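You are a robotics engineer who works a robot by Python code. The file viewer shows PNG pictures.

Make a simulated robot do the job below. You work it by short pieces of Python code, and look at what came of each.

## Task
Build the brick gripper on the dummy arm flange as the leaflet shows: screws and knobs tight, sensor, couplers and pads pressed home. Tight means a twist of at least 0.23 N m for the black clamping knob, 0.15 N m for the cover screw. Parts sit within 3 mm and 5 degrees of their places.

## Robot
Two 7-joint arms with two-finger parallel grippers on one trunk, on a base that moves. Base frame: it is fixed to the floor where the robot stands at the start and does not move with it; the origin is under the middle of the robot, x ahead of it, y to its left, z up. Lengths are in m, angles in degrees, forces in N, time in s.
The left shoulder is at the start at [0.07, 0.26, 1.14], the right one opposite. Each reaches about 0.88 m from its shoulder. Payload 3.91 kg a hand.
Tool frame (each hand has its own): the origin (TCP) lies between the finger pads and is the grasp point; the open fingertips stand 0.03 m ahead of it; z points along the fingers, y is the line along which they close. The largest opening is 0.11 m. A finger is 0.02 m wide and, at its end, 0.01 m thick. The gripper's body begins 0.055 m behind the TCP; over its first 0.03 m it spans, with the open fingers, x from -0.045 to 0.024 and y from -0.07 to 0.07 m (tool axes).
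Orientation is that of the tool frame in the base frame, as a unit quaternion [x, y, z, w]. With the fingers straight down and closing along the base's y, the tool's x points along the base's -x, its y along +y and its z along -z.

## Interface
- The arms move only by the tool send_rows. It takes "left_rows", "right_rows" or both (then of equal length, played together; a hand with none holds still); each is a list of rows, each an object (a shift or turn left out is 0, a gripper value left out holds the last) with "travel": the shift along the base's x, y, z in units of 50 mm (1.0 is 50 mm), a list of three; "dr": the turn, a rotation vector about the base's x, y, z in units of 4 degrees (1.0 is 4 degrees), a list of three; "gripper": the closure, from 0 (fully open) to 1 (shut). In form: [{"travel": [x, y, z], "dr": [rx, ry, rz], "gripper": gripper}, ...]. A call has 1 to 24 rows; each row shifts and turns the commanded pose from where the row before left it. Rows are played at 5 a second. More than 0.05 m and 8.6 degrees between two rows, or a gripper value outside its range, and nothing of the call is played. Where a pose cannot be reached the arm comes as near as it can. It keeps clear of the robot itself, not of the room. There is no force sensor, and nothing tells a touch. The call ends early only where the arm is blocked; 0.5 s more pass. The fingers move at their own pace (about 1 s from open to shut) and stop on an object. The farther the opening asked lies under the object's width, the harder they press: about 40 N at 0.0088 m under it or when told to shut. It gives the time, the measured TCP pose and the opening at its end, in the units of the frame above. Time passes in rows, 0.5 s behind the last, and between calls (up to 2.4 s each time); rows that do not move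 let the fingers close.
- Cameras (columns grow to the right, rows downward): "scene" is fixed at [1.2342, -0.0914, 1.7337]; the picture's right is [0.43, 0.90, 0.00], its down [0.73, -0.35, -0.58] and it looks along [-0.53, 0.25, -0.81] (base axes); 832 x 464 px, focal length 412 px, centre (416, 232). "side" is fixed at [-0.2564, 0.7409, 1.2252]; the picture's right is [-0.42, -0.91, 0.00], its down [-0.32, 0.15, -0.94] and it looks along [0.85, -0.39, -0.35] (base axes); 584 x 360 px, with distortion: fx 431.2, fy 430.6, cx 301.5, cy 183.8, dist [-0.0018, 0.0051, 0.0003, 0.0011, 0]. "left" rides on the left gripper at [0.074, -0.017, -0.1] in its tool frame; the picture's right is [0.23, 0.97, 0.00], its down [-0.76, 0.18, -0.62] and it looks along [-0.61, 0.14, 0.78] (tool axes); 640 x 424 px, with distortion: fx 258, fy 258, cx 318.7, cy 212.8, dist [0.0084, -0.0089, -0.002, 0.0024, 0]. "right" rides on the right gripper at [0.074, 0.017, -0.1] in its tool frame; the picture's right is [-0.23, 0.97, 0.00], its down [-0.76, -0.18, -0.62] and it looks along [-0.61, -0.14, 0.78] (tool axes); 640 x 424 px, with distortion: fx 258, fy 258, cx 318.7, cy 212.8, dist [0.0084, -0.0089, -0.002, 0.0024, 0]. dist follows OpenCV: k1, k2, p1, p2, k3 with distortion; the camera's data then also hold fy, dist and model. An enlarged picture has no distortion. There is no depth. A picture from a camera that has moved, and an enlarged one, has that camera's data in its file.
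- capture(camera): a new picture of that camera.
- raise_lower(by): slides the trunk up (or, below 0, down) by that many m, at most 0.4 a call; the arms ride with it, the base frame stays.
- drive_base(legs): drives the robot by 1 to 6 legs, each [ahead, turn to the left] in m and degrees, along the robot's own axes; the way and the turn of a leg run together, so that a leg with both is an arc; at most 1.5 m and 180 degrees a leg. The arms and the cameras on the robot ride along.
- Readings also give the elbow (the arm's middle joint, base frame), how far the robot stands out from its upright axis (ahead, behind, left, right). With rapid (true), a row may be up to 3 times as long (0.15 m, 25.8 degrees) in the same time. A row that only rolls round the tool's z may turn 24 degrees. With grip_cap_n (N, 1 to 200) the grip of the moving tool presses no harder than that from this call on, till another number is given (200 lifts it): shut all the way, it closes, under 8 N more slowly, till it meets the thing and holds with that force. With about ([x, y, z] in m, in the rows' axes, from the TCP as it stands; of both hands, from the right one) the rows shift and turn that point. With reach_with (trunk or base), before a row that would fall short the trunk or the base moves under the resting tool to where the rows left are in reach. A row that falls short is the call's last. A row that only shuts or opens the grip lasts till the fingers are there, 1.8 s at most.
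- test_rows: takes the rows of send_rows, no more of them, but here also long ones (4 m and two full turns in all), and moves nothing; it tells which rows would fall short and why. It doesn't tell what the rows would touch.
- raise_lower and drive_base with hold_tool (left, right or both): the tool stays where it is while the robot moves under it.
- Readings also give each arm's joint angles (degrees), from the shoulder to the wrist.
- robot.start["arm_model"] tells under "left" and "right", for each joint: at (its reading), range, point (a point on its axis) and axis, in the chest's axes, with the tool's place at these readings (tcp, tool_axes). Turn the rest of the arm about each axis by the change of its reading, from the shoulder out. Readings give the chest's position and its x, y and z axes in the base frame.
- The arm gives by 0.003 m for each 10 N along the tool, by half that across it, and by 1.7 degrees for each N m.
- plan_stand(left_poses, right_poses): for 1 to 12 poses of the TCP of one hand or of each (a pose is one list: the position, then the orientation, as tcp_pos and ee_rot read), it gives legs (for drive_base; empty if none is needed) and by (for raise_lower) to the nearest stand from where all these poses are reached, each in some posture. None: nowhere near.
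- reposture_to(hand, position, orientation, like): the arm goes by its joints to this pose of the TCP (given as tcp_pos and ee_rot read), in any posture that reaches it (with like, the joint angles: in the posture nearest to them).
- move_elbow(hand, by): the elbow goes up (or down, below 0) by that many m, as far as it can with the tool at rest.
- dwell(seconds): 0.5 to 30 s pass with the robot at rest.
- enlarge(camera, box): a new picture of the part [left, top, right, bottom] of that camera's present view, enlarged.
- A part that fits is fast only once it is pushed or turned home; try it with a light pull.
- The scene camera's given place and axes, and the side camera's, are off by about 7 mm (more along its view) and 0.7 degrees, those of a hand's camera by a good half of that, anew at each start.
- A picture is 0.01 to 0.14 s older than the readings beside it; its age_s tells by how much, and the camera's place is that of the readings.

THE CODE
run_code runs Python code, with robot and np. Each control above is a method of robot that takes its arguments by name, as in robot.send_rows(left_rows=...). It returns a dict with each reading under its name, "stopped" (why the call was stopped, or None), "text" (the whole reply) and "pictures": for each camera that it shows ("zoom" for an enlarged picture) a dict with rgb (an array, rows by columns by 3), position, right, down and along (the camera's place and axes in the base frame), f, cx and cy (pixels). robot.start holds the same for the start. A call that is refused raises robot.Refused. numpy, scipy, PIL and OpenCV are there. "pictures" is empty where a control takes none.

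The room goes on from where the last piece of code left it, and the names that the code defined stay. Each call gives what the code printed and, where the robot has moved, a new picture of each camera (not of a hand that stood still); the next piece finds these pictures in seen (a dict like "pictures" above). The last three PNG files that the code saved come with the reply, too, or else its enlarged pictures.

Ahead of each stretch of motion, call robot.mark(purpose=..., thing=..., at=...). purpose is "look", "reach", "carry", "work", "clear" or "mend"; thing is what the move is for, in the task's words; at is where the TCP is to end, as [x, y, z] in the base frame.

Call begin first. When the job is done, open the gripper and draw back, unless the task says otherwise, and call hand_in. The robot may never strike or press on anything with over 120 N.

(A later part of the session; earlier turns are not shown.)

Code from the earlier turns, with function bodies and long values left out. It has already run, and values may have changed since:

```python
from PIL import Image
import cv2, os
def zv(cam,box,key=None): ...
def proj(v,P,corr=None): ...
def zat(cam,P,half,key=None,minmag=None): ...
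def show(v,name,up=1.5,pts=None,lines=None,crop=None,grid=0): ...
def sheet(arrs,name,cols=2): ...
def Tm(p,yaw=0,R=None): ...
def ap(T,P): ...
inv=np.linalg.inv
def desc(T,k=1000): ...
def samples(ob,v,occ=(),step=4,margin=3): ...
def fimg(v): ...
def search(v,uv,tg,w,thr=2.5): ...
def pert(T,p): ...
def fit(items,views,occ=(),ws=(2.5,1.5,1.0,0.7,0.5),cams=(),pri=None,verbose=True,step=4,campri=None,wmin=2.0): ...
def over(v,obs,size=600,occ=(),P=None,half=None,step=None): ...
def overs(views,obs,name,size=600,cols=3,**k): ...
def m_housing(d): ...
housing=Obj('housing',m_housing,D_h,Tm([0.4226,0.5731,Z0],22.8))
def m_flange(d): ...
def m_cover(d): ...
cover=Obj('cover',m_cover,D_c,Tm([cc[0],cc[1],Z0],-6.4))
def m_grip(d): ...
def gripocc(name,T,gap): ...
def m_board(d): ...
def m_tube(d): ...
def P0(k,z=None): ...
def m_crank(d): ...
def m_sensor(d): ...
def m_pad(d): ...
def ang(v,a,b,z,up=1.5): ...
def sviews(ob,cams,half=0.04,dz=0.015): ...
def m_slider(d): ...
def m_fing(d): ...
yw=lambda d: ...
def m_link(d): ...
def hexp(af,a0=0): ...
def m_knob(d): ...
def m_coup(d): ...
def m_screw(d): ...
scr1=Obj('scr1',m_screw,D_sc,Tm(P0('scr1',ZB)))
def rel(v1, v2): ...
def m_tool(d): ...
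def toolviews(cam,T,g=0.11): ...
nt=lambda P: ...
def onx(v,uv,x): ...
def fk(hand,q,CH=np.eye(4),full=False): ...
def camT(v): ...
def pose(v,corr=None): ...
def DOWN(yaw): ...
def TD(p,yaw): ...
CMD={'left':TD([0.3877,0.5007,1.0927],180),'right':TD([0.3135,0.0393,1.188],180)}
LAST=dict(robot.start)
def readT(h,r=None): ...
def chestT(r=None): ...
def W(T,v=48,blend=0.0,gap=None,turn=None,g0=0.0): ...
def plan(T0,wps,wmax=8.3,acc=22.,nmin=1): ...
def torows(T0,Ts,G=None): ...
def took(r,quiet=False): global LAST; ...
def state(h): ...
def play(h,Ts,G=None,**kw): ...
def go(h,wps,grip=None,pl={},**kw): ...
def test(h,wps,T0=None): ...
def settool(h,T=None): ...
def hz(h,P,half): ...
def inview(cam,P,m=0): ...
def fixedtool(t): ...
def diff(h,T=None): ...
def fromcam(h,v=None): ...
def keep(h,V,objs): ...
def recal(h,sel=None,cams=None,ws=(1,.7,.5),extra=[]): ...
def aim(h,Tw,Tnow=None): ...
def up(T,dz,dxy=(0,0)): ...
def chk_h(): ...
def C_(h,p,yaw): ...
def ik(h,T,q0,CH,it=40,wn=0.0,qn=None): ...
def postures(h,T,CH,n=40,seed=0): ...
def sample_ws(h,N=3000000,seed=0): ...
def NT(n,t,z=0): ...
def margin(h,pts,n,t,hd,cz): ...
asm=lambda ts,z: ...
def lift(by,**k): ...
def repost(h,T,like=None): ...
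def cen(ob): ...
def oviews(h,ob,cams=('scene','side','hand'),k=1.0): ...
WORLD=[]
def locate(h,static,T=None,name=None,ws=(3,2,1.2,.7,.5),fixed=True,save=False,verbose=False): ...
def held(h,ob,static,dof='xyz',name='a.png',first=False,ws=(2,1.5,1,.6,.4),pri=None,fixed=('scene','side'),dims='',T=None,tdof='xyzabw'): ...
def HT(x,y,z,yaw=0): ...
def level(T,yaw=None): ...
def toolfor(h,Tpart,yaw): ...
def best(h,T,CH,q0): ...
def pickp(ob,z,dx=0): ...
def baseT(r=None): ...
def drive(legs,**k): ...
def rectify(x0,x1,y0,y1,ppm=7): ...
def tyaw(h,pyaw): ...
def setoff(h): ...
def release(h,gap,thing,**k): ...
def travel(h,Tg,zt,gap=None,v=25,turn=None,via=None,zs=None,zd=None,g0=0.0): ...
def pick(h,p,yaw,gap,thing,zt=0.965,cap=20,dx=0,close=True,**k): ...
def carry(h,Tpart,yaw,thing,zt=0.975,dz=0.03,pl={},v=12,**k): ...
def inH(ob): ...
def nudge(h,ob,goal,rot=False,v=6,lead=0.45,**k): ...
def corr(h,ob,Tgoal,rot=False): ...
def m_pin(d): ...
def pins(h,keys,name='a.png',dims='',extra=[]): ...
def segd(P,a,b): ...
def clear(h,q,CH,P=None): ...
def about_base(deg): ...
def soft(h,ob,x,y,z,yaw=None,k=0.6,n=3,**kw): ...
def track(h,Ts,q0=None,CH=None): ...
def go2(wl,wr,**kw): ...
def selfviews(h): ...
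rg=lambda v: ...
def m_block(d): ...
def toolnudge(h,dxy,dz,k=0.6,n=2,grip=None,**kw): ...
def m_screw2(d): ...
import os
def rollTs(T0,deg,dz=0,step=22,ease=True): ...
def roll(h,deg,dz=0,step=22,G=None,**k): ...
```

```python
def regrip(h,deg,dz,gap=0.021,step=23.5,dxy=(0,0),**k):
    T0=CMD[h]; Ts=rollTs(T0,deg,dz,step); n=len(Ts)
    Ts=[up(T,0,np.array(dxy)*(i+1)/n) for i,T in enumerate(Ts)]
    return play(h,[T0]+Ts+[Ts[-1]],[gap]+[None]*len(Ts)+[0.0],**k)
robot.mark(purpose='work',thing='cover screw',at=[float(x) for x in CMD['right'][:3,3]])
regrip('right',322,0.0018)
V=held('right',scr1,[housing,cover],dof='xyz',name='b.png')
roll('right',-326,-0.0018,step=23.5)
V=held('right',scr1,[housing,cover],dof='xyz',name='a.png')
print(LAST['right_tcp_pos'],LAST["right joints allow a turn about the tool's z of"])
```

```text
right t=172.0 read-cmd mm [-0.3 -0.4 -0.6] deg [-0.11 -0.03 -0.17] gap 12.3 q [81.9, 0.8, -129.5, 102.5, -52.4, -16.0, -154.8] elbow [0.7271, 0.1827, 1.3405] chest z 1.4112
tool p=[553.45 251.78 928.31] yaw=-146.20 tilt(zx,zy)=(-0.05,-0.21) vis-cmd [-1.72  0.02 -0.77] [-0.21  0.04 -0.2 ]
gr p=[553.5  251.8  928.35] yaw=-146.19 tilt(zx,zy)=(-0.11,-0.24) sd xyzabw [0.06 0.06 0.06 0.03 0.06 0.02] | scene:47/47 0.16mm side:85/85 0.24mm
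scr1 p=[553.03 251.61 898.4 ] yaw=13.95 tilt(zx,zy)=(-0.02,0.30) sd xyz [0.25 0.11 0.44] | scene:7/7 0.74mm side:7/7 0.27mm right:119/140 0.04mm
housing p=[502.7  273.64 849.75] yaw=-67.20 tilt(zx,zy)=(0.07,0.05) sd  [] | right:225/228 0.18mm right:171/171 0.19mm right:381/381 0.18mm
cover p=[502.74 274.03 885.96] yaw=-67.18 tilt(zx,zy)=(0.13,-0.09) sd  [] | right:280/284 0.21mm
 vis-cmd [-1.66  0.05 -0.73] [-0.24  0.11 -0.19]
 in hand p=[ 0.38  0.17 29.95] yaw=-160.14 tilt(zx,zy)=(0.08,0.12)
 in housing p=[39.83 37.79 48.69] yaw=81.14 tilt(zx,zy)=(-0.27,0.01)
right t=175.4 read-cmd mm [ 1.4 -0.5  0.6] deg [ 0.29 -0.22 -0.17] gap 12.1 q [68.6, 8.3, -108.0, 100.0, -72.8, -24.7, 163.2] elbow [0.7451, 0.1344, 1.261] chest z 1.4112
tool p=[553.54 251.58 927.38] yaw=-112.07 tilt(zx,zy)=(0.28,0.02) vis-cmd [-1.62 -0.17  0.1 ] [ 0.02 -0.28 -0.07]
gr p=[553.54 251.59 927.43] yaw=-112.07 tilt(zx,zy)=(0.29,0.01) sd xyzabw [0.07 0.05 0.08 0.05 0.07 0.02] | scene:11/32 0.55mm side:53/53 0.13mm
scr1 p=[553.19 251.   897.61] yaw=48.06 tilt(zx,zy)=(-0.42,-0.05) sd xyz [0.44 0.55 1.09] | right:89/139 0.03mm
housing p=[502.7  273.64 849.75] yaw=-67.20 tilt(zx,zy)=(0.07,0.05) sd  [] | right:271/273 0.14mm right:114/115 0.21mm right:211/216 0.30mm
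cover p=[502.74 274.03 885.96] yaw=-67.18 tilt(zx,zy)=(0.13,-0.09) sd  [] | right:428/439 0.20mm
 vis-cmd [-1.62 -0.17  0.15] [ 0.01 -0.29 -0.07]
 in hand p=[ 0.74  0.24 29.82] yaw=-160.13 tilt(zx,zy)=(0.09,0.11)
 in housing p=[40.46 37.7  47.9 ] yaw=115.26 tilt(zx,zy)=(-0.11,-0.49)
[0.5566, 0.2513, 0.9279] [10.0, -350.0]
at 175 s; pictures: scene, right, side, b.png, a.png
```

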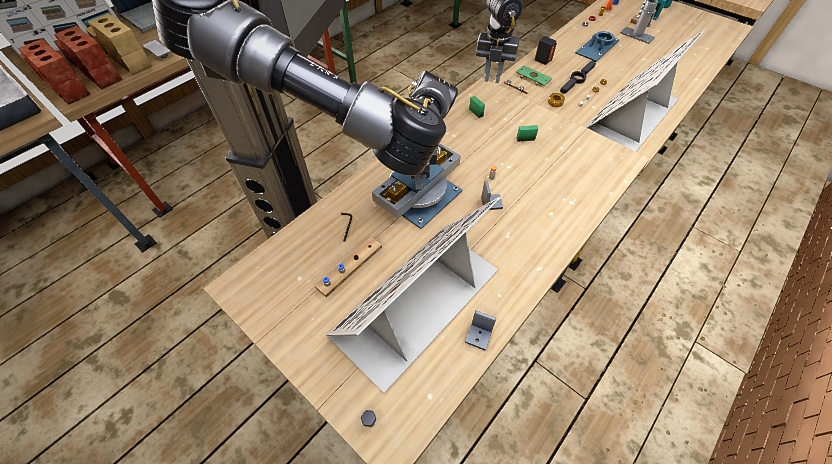

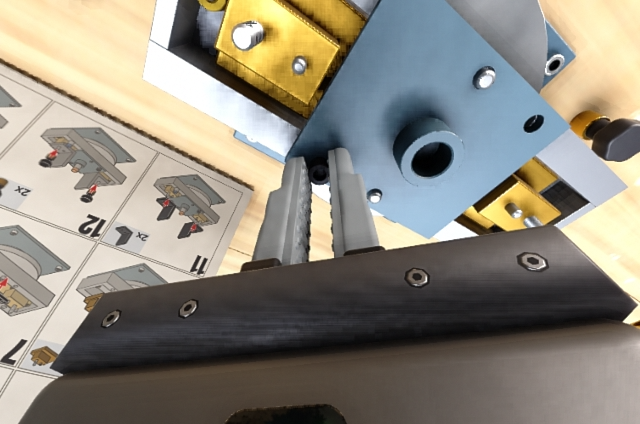

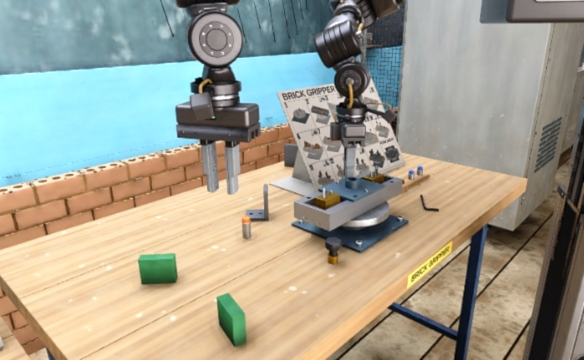

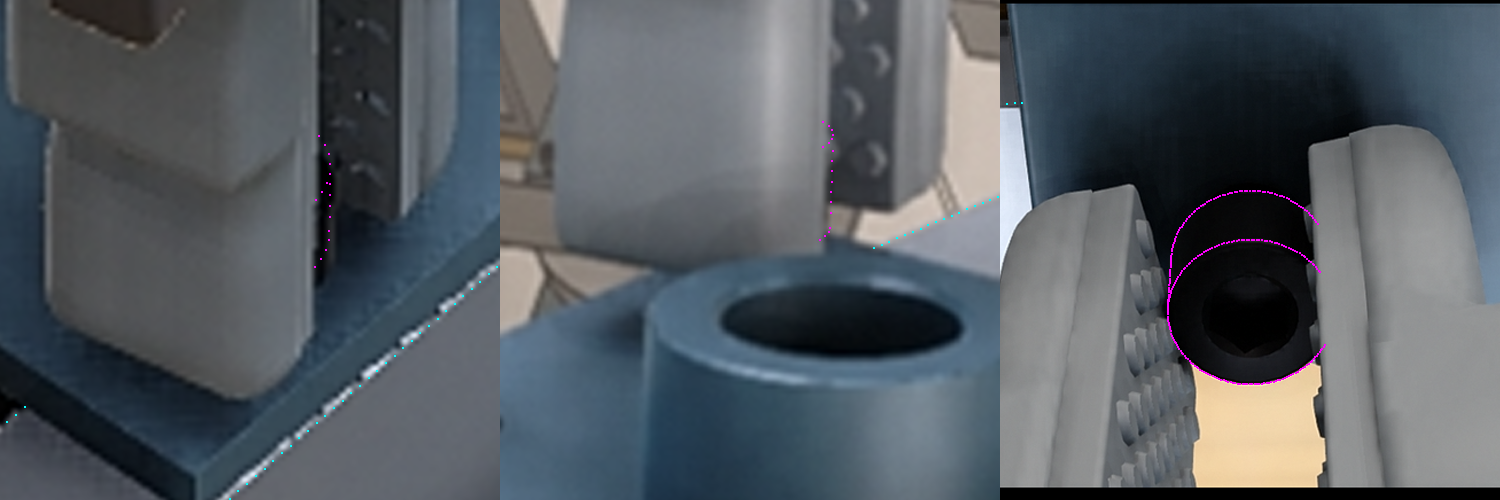

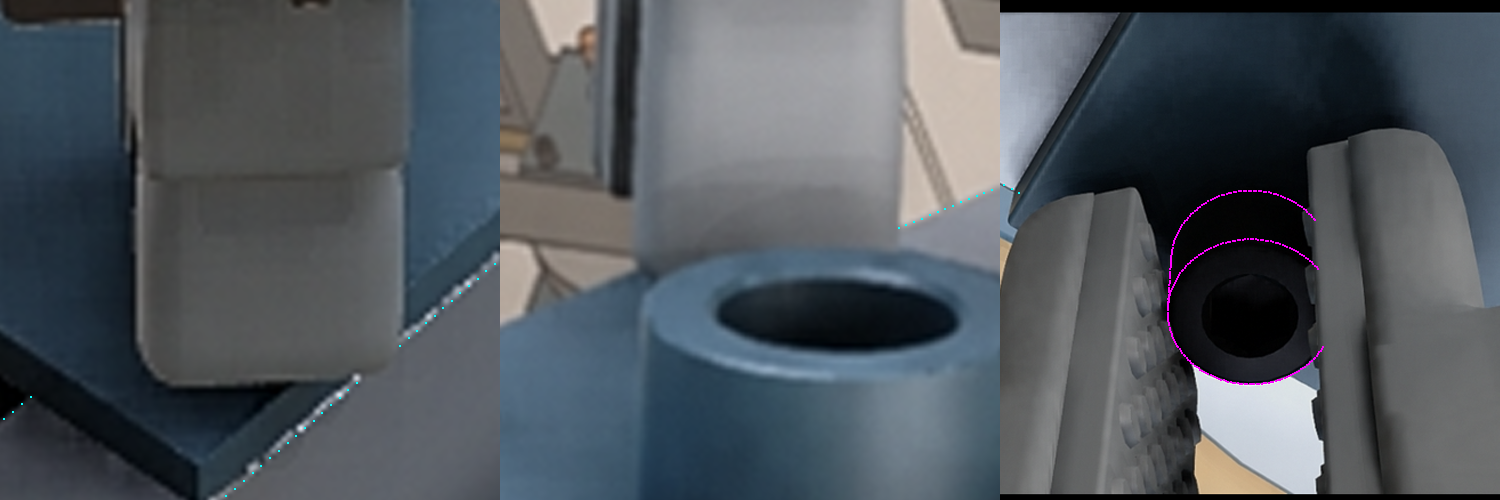

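```python
T0=CMD['right']; Ts=rollTs(T0,263,0.0010,23.5)
play('right',[T0]+Ts,[0.021]+[None]*len(Ts))
def seat(h,ob,static,dof='xyz',name='a.png',pri=None):
    t,V=locate(h,static,ws=(2.5,1.5,1))
    ob.pri=pri or [1,1,2,1.5,1.5,2]; V[ob.name]=oviews(h,ob,('scene','side','hand'),1.15)
    fit([(ob,dof,'')],V,[t]+WORLD,ws=(2,1.5,1),verbose=False)
    fit([(t,'xyzabw',''),(ob,dof,'')]+[(s_,'','') for s_ in static],V,WORLD,ws=(1,.6,.4))
    print(' vis-cmd',*diff(h)); print(' rel tool',desc(inv(t.T)@ob.T)); print(' in housing',desc(inv(housing.T)@ob.T))
    if name: sheet([over(v,[ob]+static[-1:],500,occ=[t]+WORLD,P=cen(ob)[0],half=cen(ob)[1]*1.5) for v in V[ob.name]],name,3)
    return V
scr1.T=HT(40,38.5,47.2)
V=seat('right',scr1,[housing,cover])
```

```text
right t=178.9 read-cmd mm [-0.5 -1.4  0.4] deg [ 0.08 -0.14  0.04] gap 21.0 q [80.7, 1.9, -127.5, 102.6, -54.6, -17.0, -92.8] elbow [0.7323, 0.1758, 1.3324] chest z 1.4111
tool p=[553.73 251.22 928.09] yaw=151.11 tilt(zx,zy)=(-0.00,0.17) vis-cmd [-1.43 -0.54 -0.19] [0.17 0.   0.11]
gr p=[553.75 251.22 928.08] yaw=151.11 tilt(zx,zy)=(-0.02,0.17) sd xyzabw [0.06 0.06 0.09 0.05 0.06 0.03] | scene:73/73 0.16mm side:124/124 0.29mm
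scr1 p=[554.01 251.72 895.69] yaw=-67.20 tilt(zx,zy)=(0.07,0.05) sd xyz [0.1  0.09 0.16] | scene:33/33 0.14mm side:26/26 0.17mm right:148/171 0.09mm
housing p=[502.7  273.64 849.75] yaw=-67.20 tilt(zx,zy)=(0.07,0.05) sd  [] | right:339/339 0.05mm right:376/378 0.06mm
cover p=[502.74 274.03 885.96] yaw=-67.18 tilt(zx,zy)=(0.13,-0.09) sd  [] | right:293/295 0.12mm
 vis-cmd [-1.42 -0.53 -0.2 ] [0.17 0.02 0.11]
 rel tool p=[-0.05  0.48 32.4 ] yaw=-141.69 tilt(zx,zy)=(0.06,0.22)
 in housing p=[40.11 38.73 45.98] yaw=-0.00 tilt(zx,zy)=(0.00,0.00)
at 179 s; pictures: scene, right, side, a.png
```

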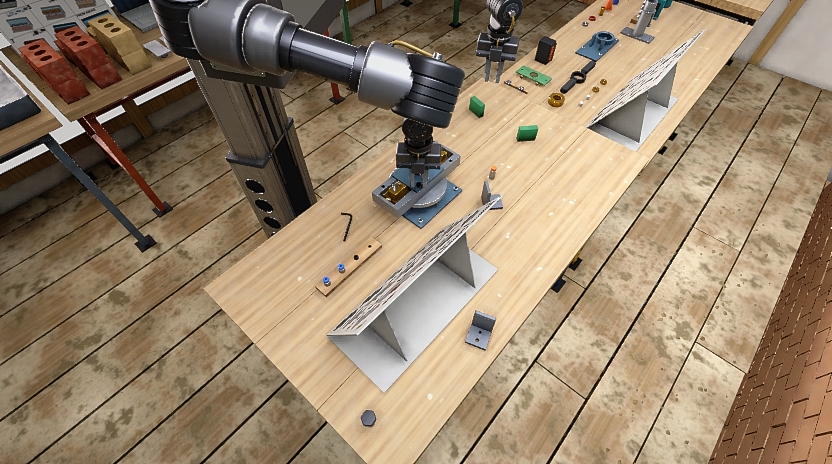

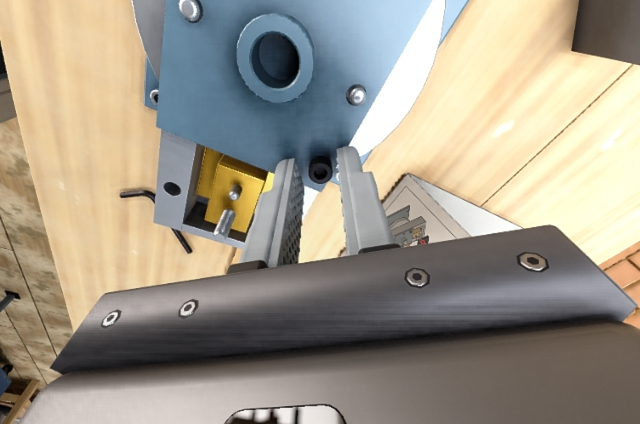

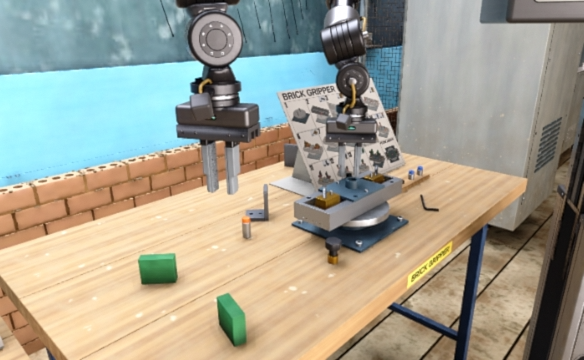

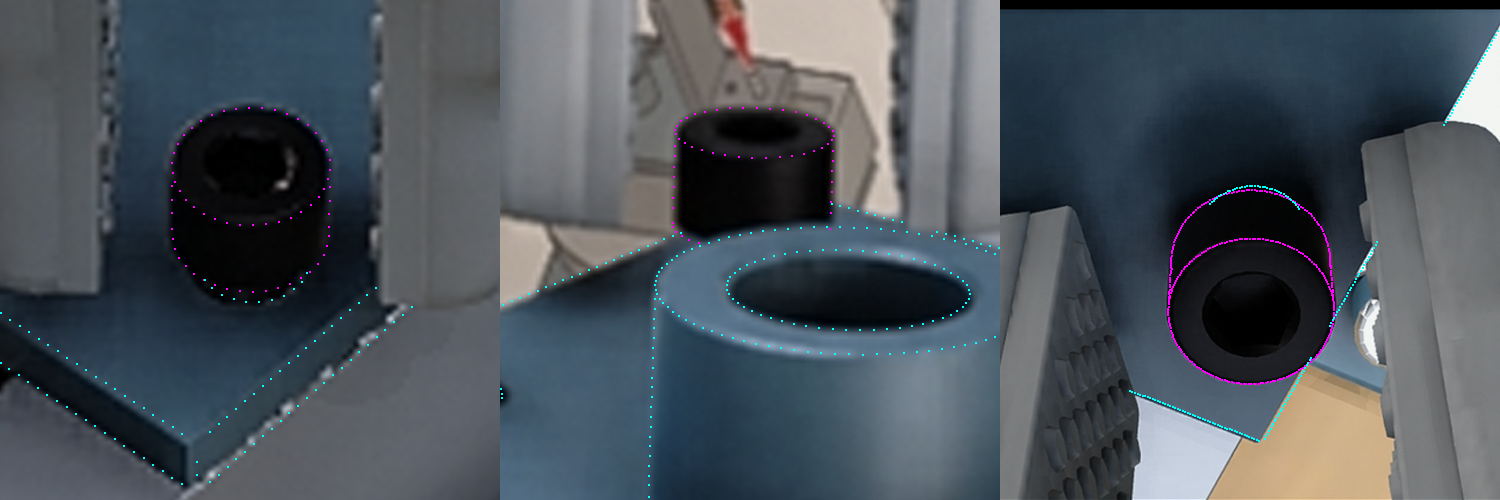

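```python
h='right'
Ts=rollTs(CMD[h],67,-0.0010,23.5); n=len(Ts); Ts=[up(T,0,np.array([0.0002,0.0003])*(i+1)/n) for i,T in enumerate(Ts)]
play(h,Ts+[Ts[-1]],[None]*n+[0.0])
for i in range(3):
    roll(h,-328,-0.0014,step=23.5)
    if i<2: regrip(h,328,0.0002)
T0=CMD[h]; Ts=rollTs(T0,261,0.0002,23.5)
play(h,[T0]+Ts,[0.021]+[None]*len(Ts))
scr1.T=HT(40,38.5,42.6)
V=seat('right',scr1,[housing,cover])
```

```text
right t=181.1 read-cmd mm [-0.8 -1.6 -1. ] deg [0.22 0.07 0.03] gap 12.0 q [81.9, 0.5, -130.3, 102.4, -51.7, -16.1, -159.0] elbow [0.7272, 0.1812, 1.338] chest z 1.4124
right t=184.5 read-cmd mm [ 0.2 -0.8  0.3] deg [-0.07  0.09 -0.2 ] gap 11.9 q [68.4, 8.3, -107.8, 99.5, -72.7, -24.3, 160.8] elbow [0.745, 0.1344, 1.2639] chest z 1.4106
right t=189.7 read-cmd mm [ 0.8 -0.3 -1.3] deg [ 0.04 -0.11 -0.08] gap 11.7 q [81.7, 0.5, -130.4, 102.0, -51.5, -16.1, -159.1] elbow [0.7277, 0.1804, 1.3354] chest z 1.4118
right t=193.1 read-cmd mm [ 0.2 -0.7 -0.3] deg [-0.09 -0.07 -0.11] gap 11.7 q [68.2, 8.2, -107.8, 99.2, -72.8, -24.6, 160.5] elbow [0.7472, 0.1375, 1.259] chest z 1.4103
right t=198.0 read-cmd mm [ 0.4 -0.8 -0.2] deg [-0.22 -0.07 -0.08] gap 12.1 q [82.0, 0.3, -130.5, 102.0, -51.5, -15.5, -159.0] elbow [0.7227, 0.1859, 1.3362] chest z 1.4098
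right t=201.9 read-cmd mm [ 0.2 -0.4 -0.3] deg [-0.07  0.09 -0.2 ] gap 12.0 q [67.9, 8.3, -107.6, 98.9, -72.8, -24.7, 160.1] elbow [0.747, 0.135, 1.2632] chest z 1.4108
right t=205.7 read-cmd mm [-2.4 -1.3 -1.1] deg [ 0.08 -0.14 -0.18] gap 21.5 q [80.0, 1.7, -127.7, 101.5, -54.2, -17.0, -93.3] elbow [0.7295, 0.1767, 1.3225] chest z 1.4105
tool p=[553.51 251.85 923.07] yaw=150.85 tilt(zx,zy)=(-0.01,0.11) vis-cmd [-1.86 -0.21 -0.62] [ 0.11  0.01 -0.15]
gr p=[553.53 251.84 923.02] yaw=150.85 tilt(zx,zy)=(-0.04,0.09) sd xyzabw [0.06 0.06 0.09 0.05 0.06 0.03] | scene:68/73 0.21mm side:123/123 0.32mm
scr1 p=[554.03 251.67 892.26] yaw=-67.20 tilt(zx,zy)=(0.07,0.05) sd xyz [0.1  0.09 0.16] | scene:33/33 0.13mm side:21/21 0.19mm right:159/174 0.10mm
housing p=[502.7  273.64 849.75] yaw=-67.20 tilt(zx,zy)=(0.07,0.05) sd  [] | right:337/339 0.05mm right:376/376 0.06mm
cover p=[502.74 274.03 885.96] yaw=-67.18 tilt(zx,zy)=(0.13,-0.09) sd  [] | right:292/294 0.13mm
 vis-cmd [-1.83 -0.22 -0.67] [ 0.09  0.04 -0.15]
 rel tool p=[-0.56  0.06 30.75] yaw=-141.96 tilt(zx,zy)=(0.04,0.14)
 in housing p=[40.16 38.74 42.56] yaw=-0.00 tilt(zx,zy)=(0.00,0.00)
at 206 s; pictures: scene, right, side, a.png
```

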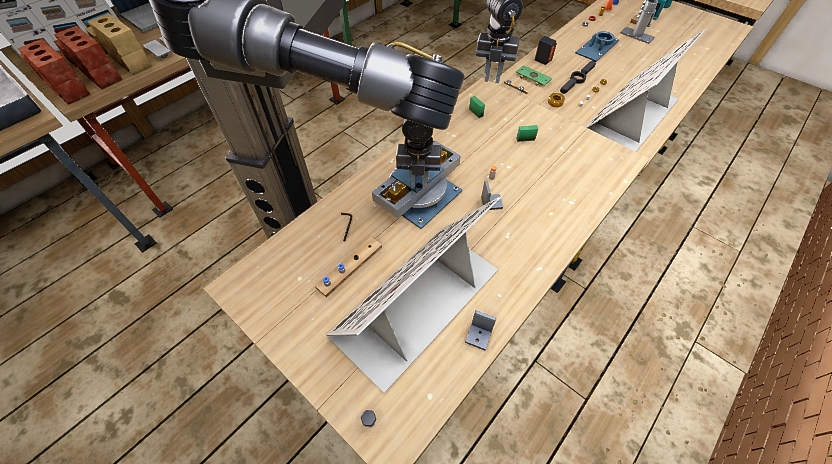

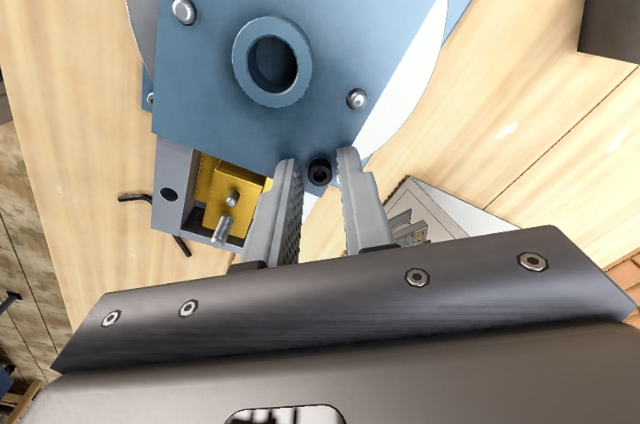

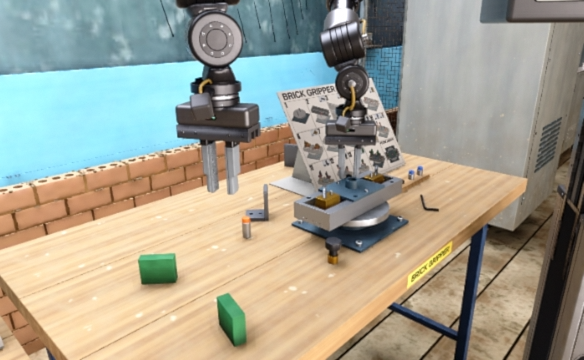

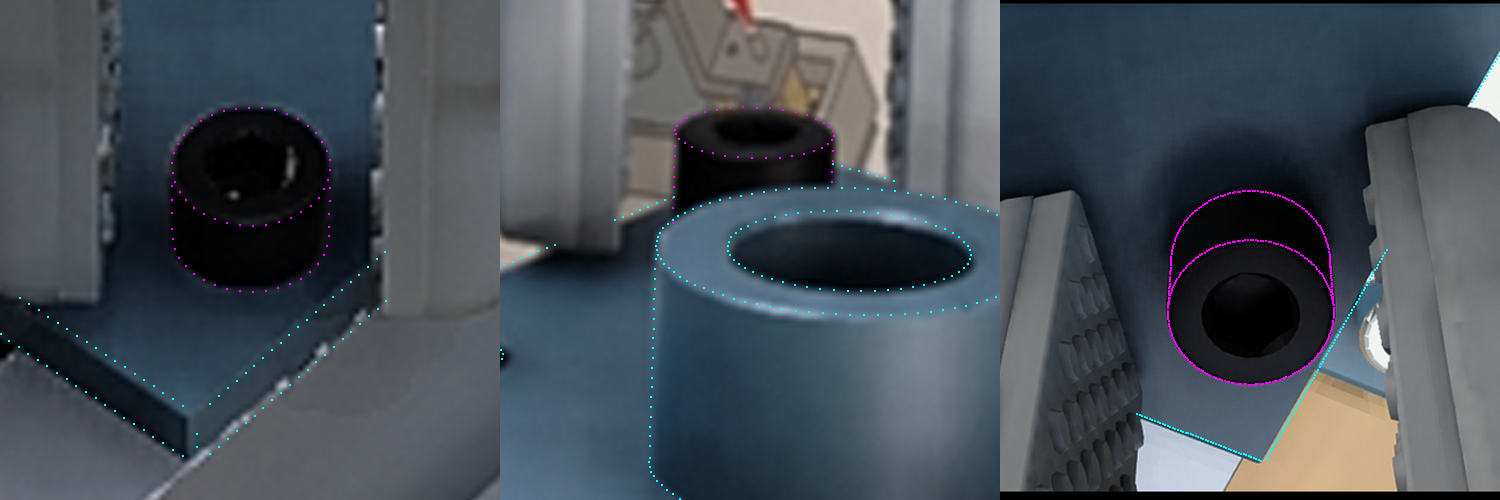

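```python
def sock(h,ob,name=None,z=8,half=7.5,n=400):
    """top view of the screw's head, rectified in the housing's axes, brightened"""
    P=ap(ob.T,(0,0,z/1000)); out=[]
    for v in (hz(h,P,0.012),zat('scene',P,0.012)):
        g=np.linspace(-half,half,n)/1000; X,Y=np.meshgrid(g,-g); Q=P+X[...,None]*housing.T[:3,0]+Y[...,None]*housing.T[:3,1]
        uv=proj(v,Q.reshape(-1,3)).reshape(n,n,2).astype(np.float32)-0.5
        a=cv2.remap(v['rgb'],uv[...,0],uv[...,1],cv2.INTER_CUBIC).astype(float); c=np.hypot(X,Y)<0.0058
        hi=np.percentile(a.mean(2)[c],90); out.append((np.clip(a/(1.3*hi),0,1)**0.7*255).astype(np.uint8))
    if name: sheet(out,name,2)
    return out
SK=[sock('right',scr1,'a.png')]
```

```text
at 206 s; pictures: a.png
```

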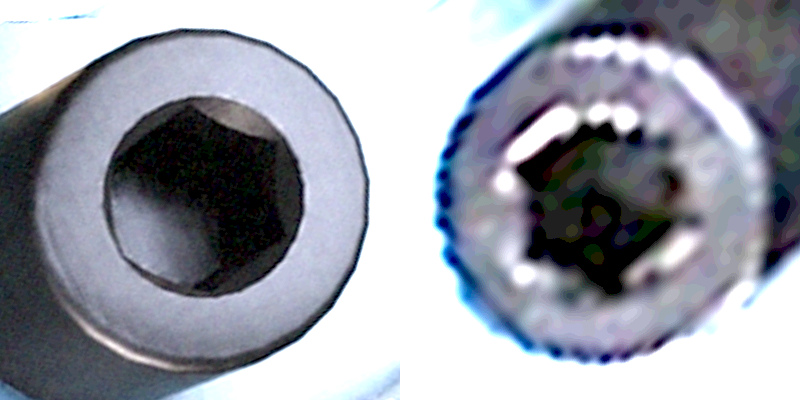

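```python
h='right'; T0=up(CMD[h],0.0002,(0.0004,-0.0001))
play(h,[T0,T0],[None,0.0],grip_cap_n=200)
t,V=locate(h,[housing,cover]); SK.append(sock(h,scr1))
roll(h,-135,-0.0004,step=20)
t,V=locate(h,[housing,cover]); SK.append(sock(h,scr1))
sheet([s[0] for s in SK]+[s[1] for s in SK],'a.png',3)
```

```text
right t=206.4 read-cmd mm [-2.5 -1.1 -1.4] deg [-0.03 -0.11  0.04] gap 11.2 q [80.0, 1.7, -127.8, 101.4, -54.2, -16.9, -93.5] elbow [0.7295, 0.1767, 1.3225] chest z 1.4105
tool p=[553.81 251.87 922.68] yaw=150.96 tilt(zx,zy)=(0.01,0.06) vis-cmd [-1.95 -0.09 -1.21] [ 0.06 -0.01 -0.04]
right t=208.5 read-cmd mm [ 0.1 -0.1 -0.6] deg [-0.03  0.23 -0.02] gap 11.2 q [69.6, 7.8, -110.7, 99.1, -69.7, -23.4, 34.5] elbow [0.7442, 0.1391, 1.2697] chest z 1.411
tool p=[554.09 251.9  922.05] yaw=16.01 tilt(zx,zy)=(-0.13,-0.10) vis-cmd [-1.68 -0.06 -1.44] [-0.1   0.13  0.01]
at 209 s; pictures: scene, right, side, a.png
```

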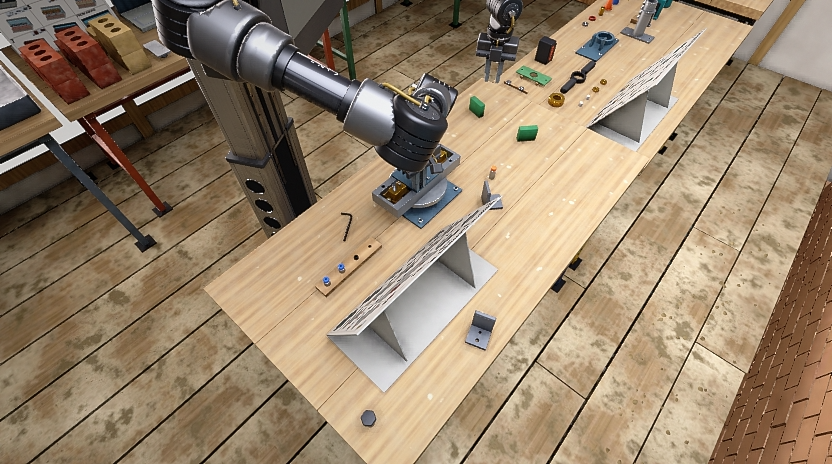

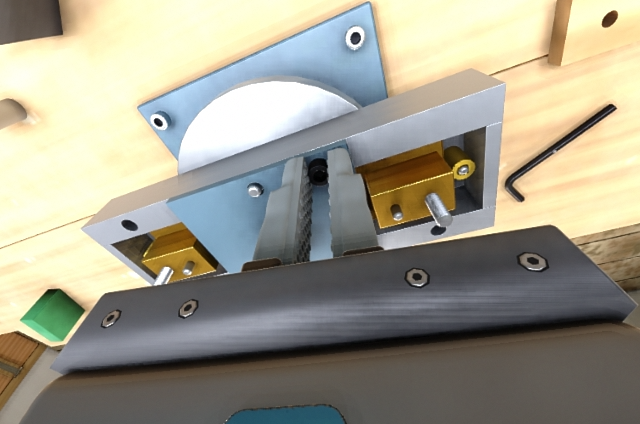

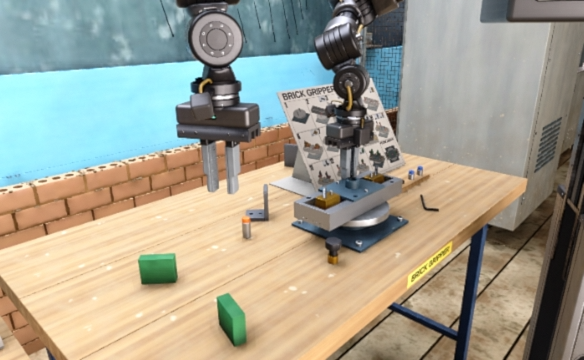

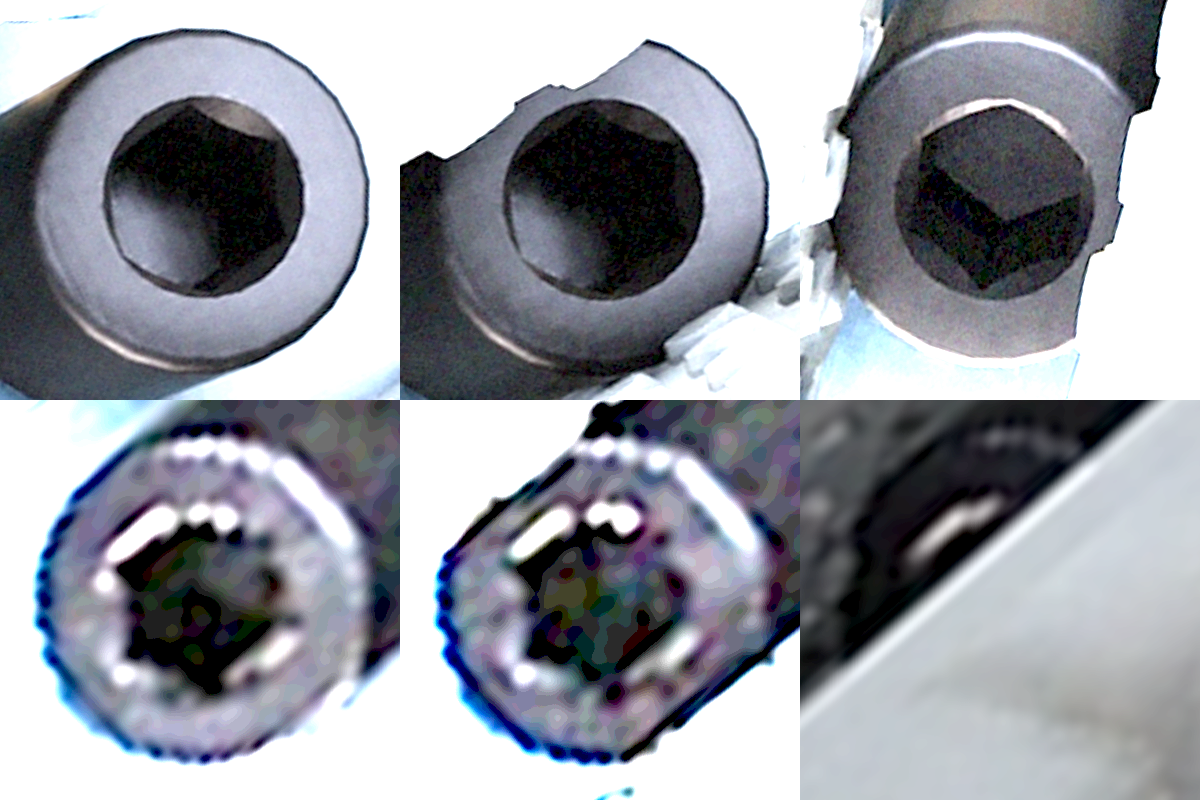

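```python
roll(h,-50,-0.0002,step=15)
t,V=locate(h,[housing,cover]); SK.append(sock(h,scr1))
sheet([s[0] for s in SK[-3:]]+[s[1] for s in SK[-3:]],'a.png',3)
```

```text
right t=210.0 read-cmd mm [ 0.  -0.1 -0.5] deg [0.   0.   0.17] gap 11.1 q [70.0, 7.6, -111.1, 99.4, -69.7, -23.3, 85.0] elbow [0.7446, 0.1405, 1.2707] chest z 1.4106
tool p=[553.79 251.8  922.09] yaw=-33.79 tilt(zx,zy)=(0.07,-0.10) vis-cmd [-1.98 -0.15 -1.2 ] [-0.1  -0.07  0.21]
at 210 s; pictures: scene, right, side, a.png
```

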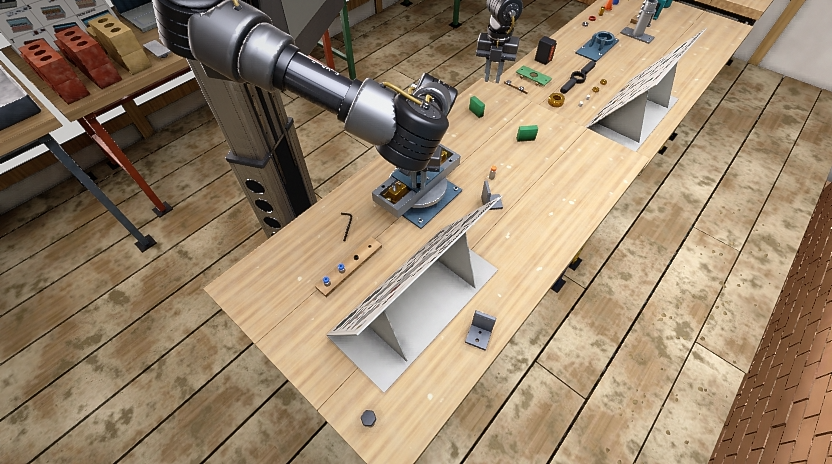

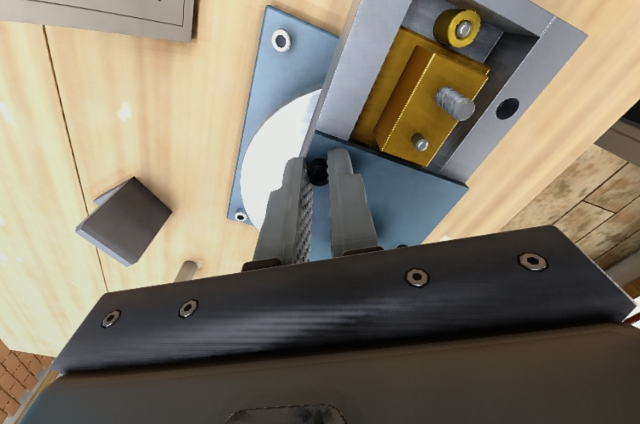

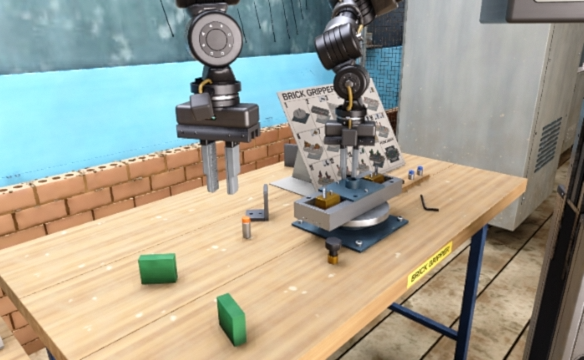

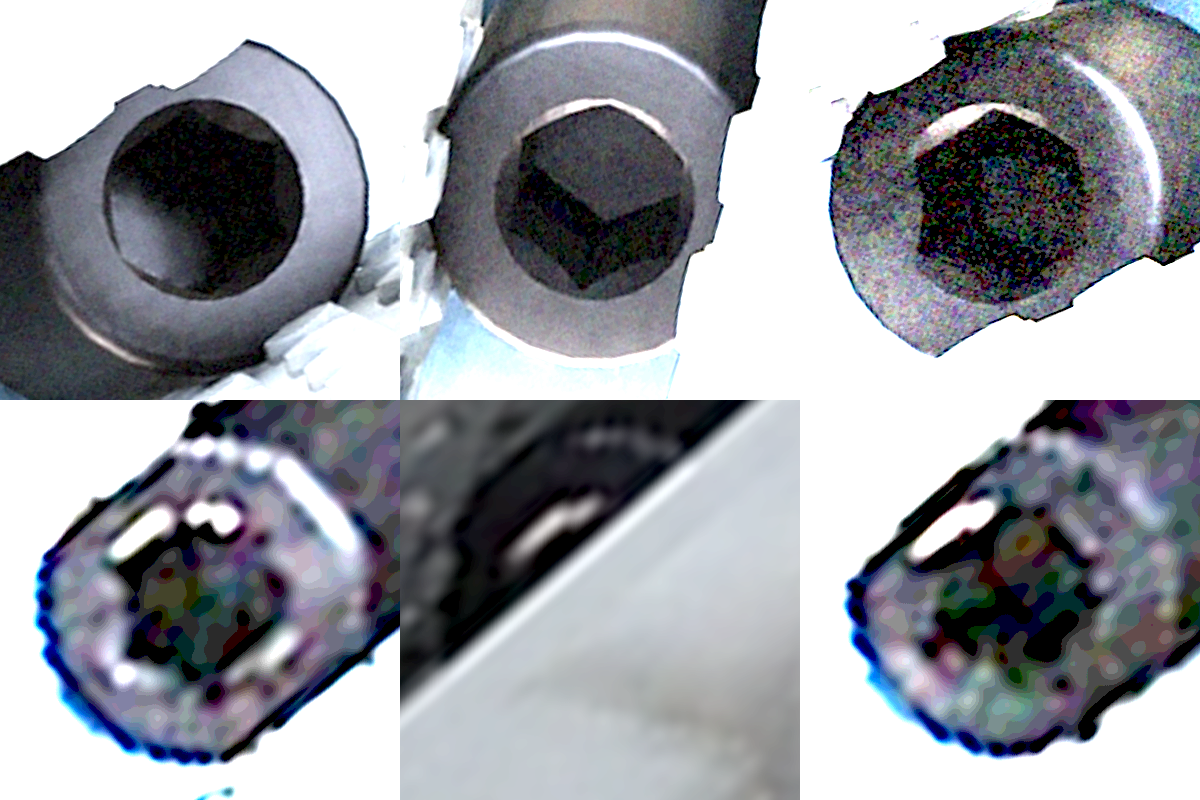

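```python
roll(h,-40,-0.0001,step=12)
t,V=locate(h,[housing,cover]); SK.append(sock(h,scr1))
sheet([s[0] for s in SK[-3:]]+[s[1] for s in SK[-3:]],'a.png',3)
```

```text
right t=211.5 read-cmd mm [ 0.1  0.  -0.1] deg [-0.27  0.21  0.01] gap 12.1 q [68.8, 8.1, -109.1, 99.1, -71.3, -23.9, 124.3] elbow [0.7425, 0.1349, 1.2639] chest z 1.4108
tool p=[553.89 251.78 922.4 ] yaw=-73.85 tilt(zx,zy)=(-0.16,-0.07) vis-cmd [-1.87 -0.18 -0.79] [-0.07  0.16  0.15]
at 212 s; pictures: scene, right, side, a.png
```

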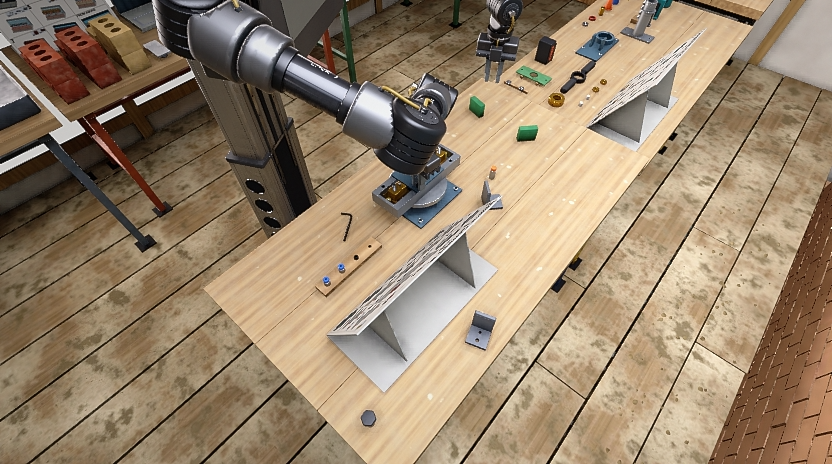

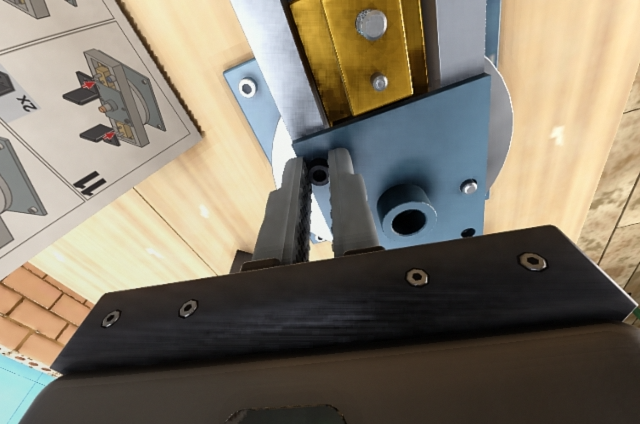

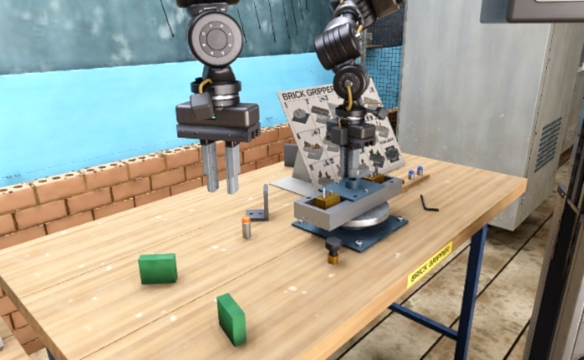

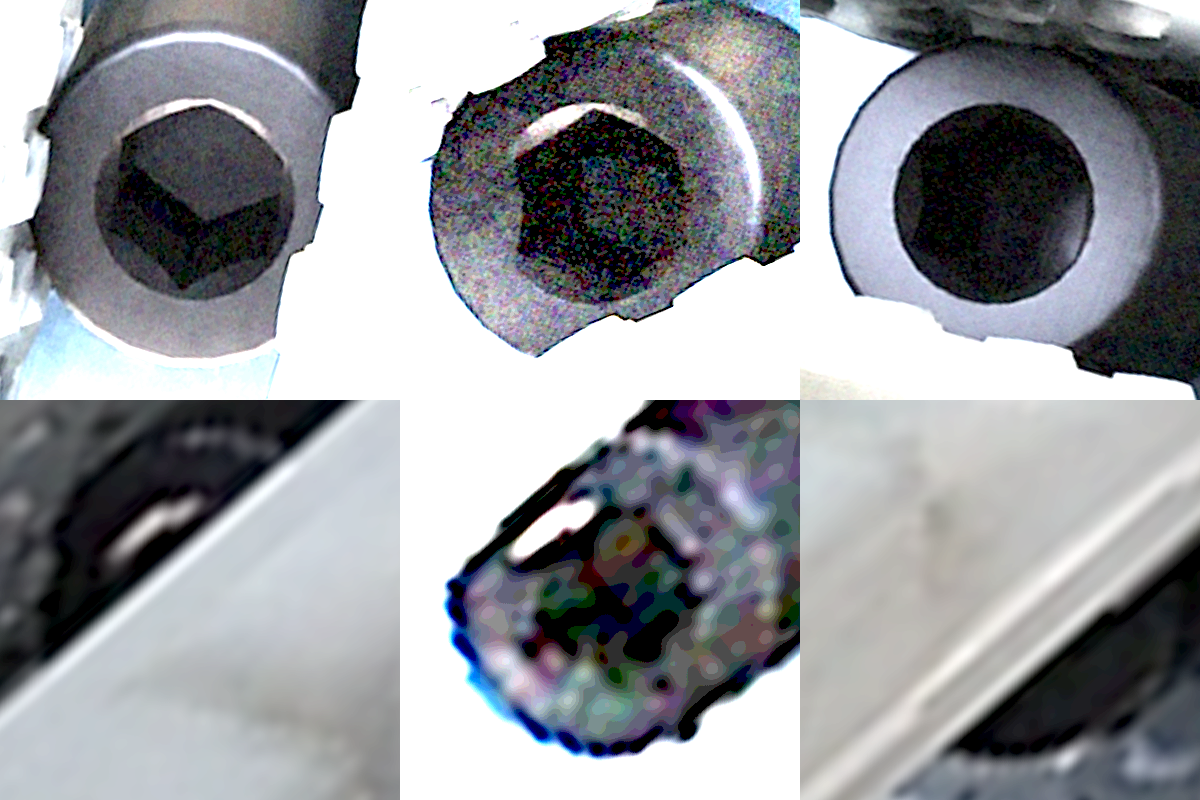

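```python
def sock2(h,ob,z=8,half=4.6,n=500,m=6):
    P=ap(ob.T,(0,0,z/1000)); g=np.linspace(-half,half,n)/1000; X,Y=np.meshgrid(g,-g); Q=P+X[...,None]*housing.T[:3,0]+Y[...,None]*housing.T[:3,1]; A=0
    for i in range(m):
        v=hz(h,P,0.012); uv=proj(v,Q.reshape(-1,3)).reshape(n,n,2).astype(np.float32)-0.5
        A=A+cv2.remap(v['rgb'].astype(np.float32).mean(2),uv[...,0],uv[...,1],cv2.INTER_CUBIC)
    A=cv2.GaussianBlur(A/m,(0,0),2.5); c=np.hypot(X,Y)<0.0030; lo,hi=np.percentile(A[c],[1,97])
    return np.repeat((np.clip((A-lo)/(hi-lo)/1.3,0,1)**0.8*255).astype(np.uint8)[...,None],3,2)
Image.fromarray(sock2('right',scr1)).save('a.png')
a=robot.capture(camera='left')['pictures']['left']['rgb']; Image.fromarray(a).resize((1280,848),Image.BICUBIC).save('b.png')
print(sorted(os.listdir('pics'))[:20],len(os.listdir('pics')))
```

```text
['000_left.json', '000_left.png', '000_right.json', '000_right.png', '000_scene.json', '000_scene.png', '000_side.json', '000_side.png', '001_left.json', '001_left.png', '001_right.json', '001_right.png', '001_scene.json', '001_scene.png', '001_side.json', '001_side.png', '002_zoom.json', '002_zoom.png', '003_zoom.json', '003_zoom.png'] 2082
at 212 s; pictures: a.png, b.png
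```

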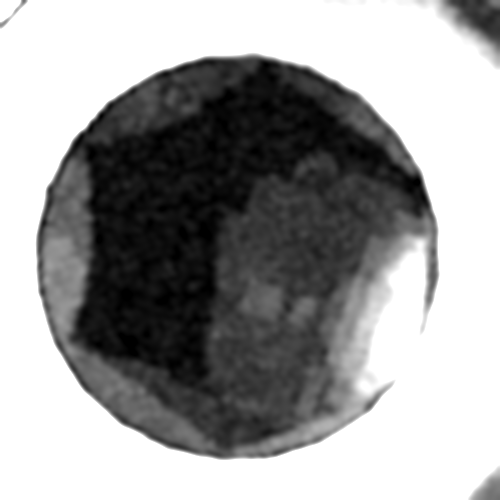

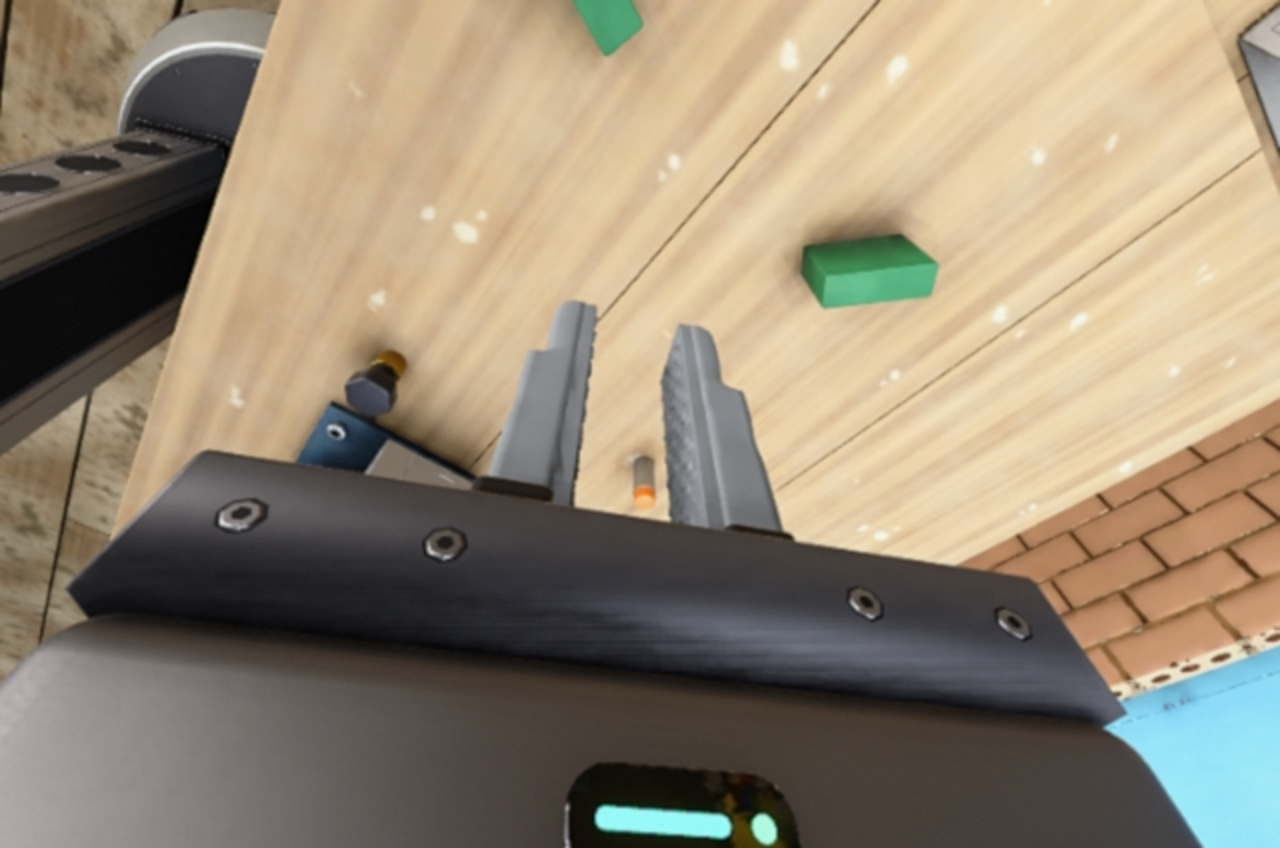

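```python
v=zv('side',[315,95,412,155]); v2=zv('side',[345,110,412,152])
sheet([show(v,None,1.5),show(v2,None,1.5)],'a.png',2)
import json
ims=[]
for f in sorted(os.listdir('pics'))[:80]:
    if f.endswith('zoom.png'):
        im=Image.open('pics/'+f).convert('RGB'); im.thumbnail((320,200)); a=np.array(im); cv2.putText(a,f[:3],(5,20),0,0.7,(255,0,0),2); ims.append(a)
sheet(ims,'b.png',6)
```

```text
at 212 s; pictures: a.png, b.png
```

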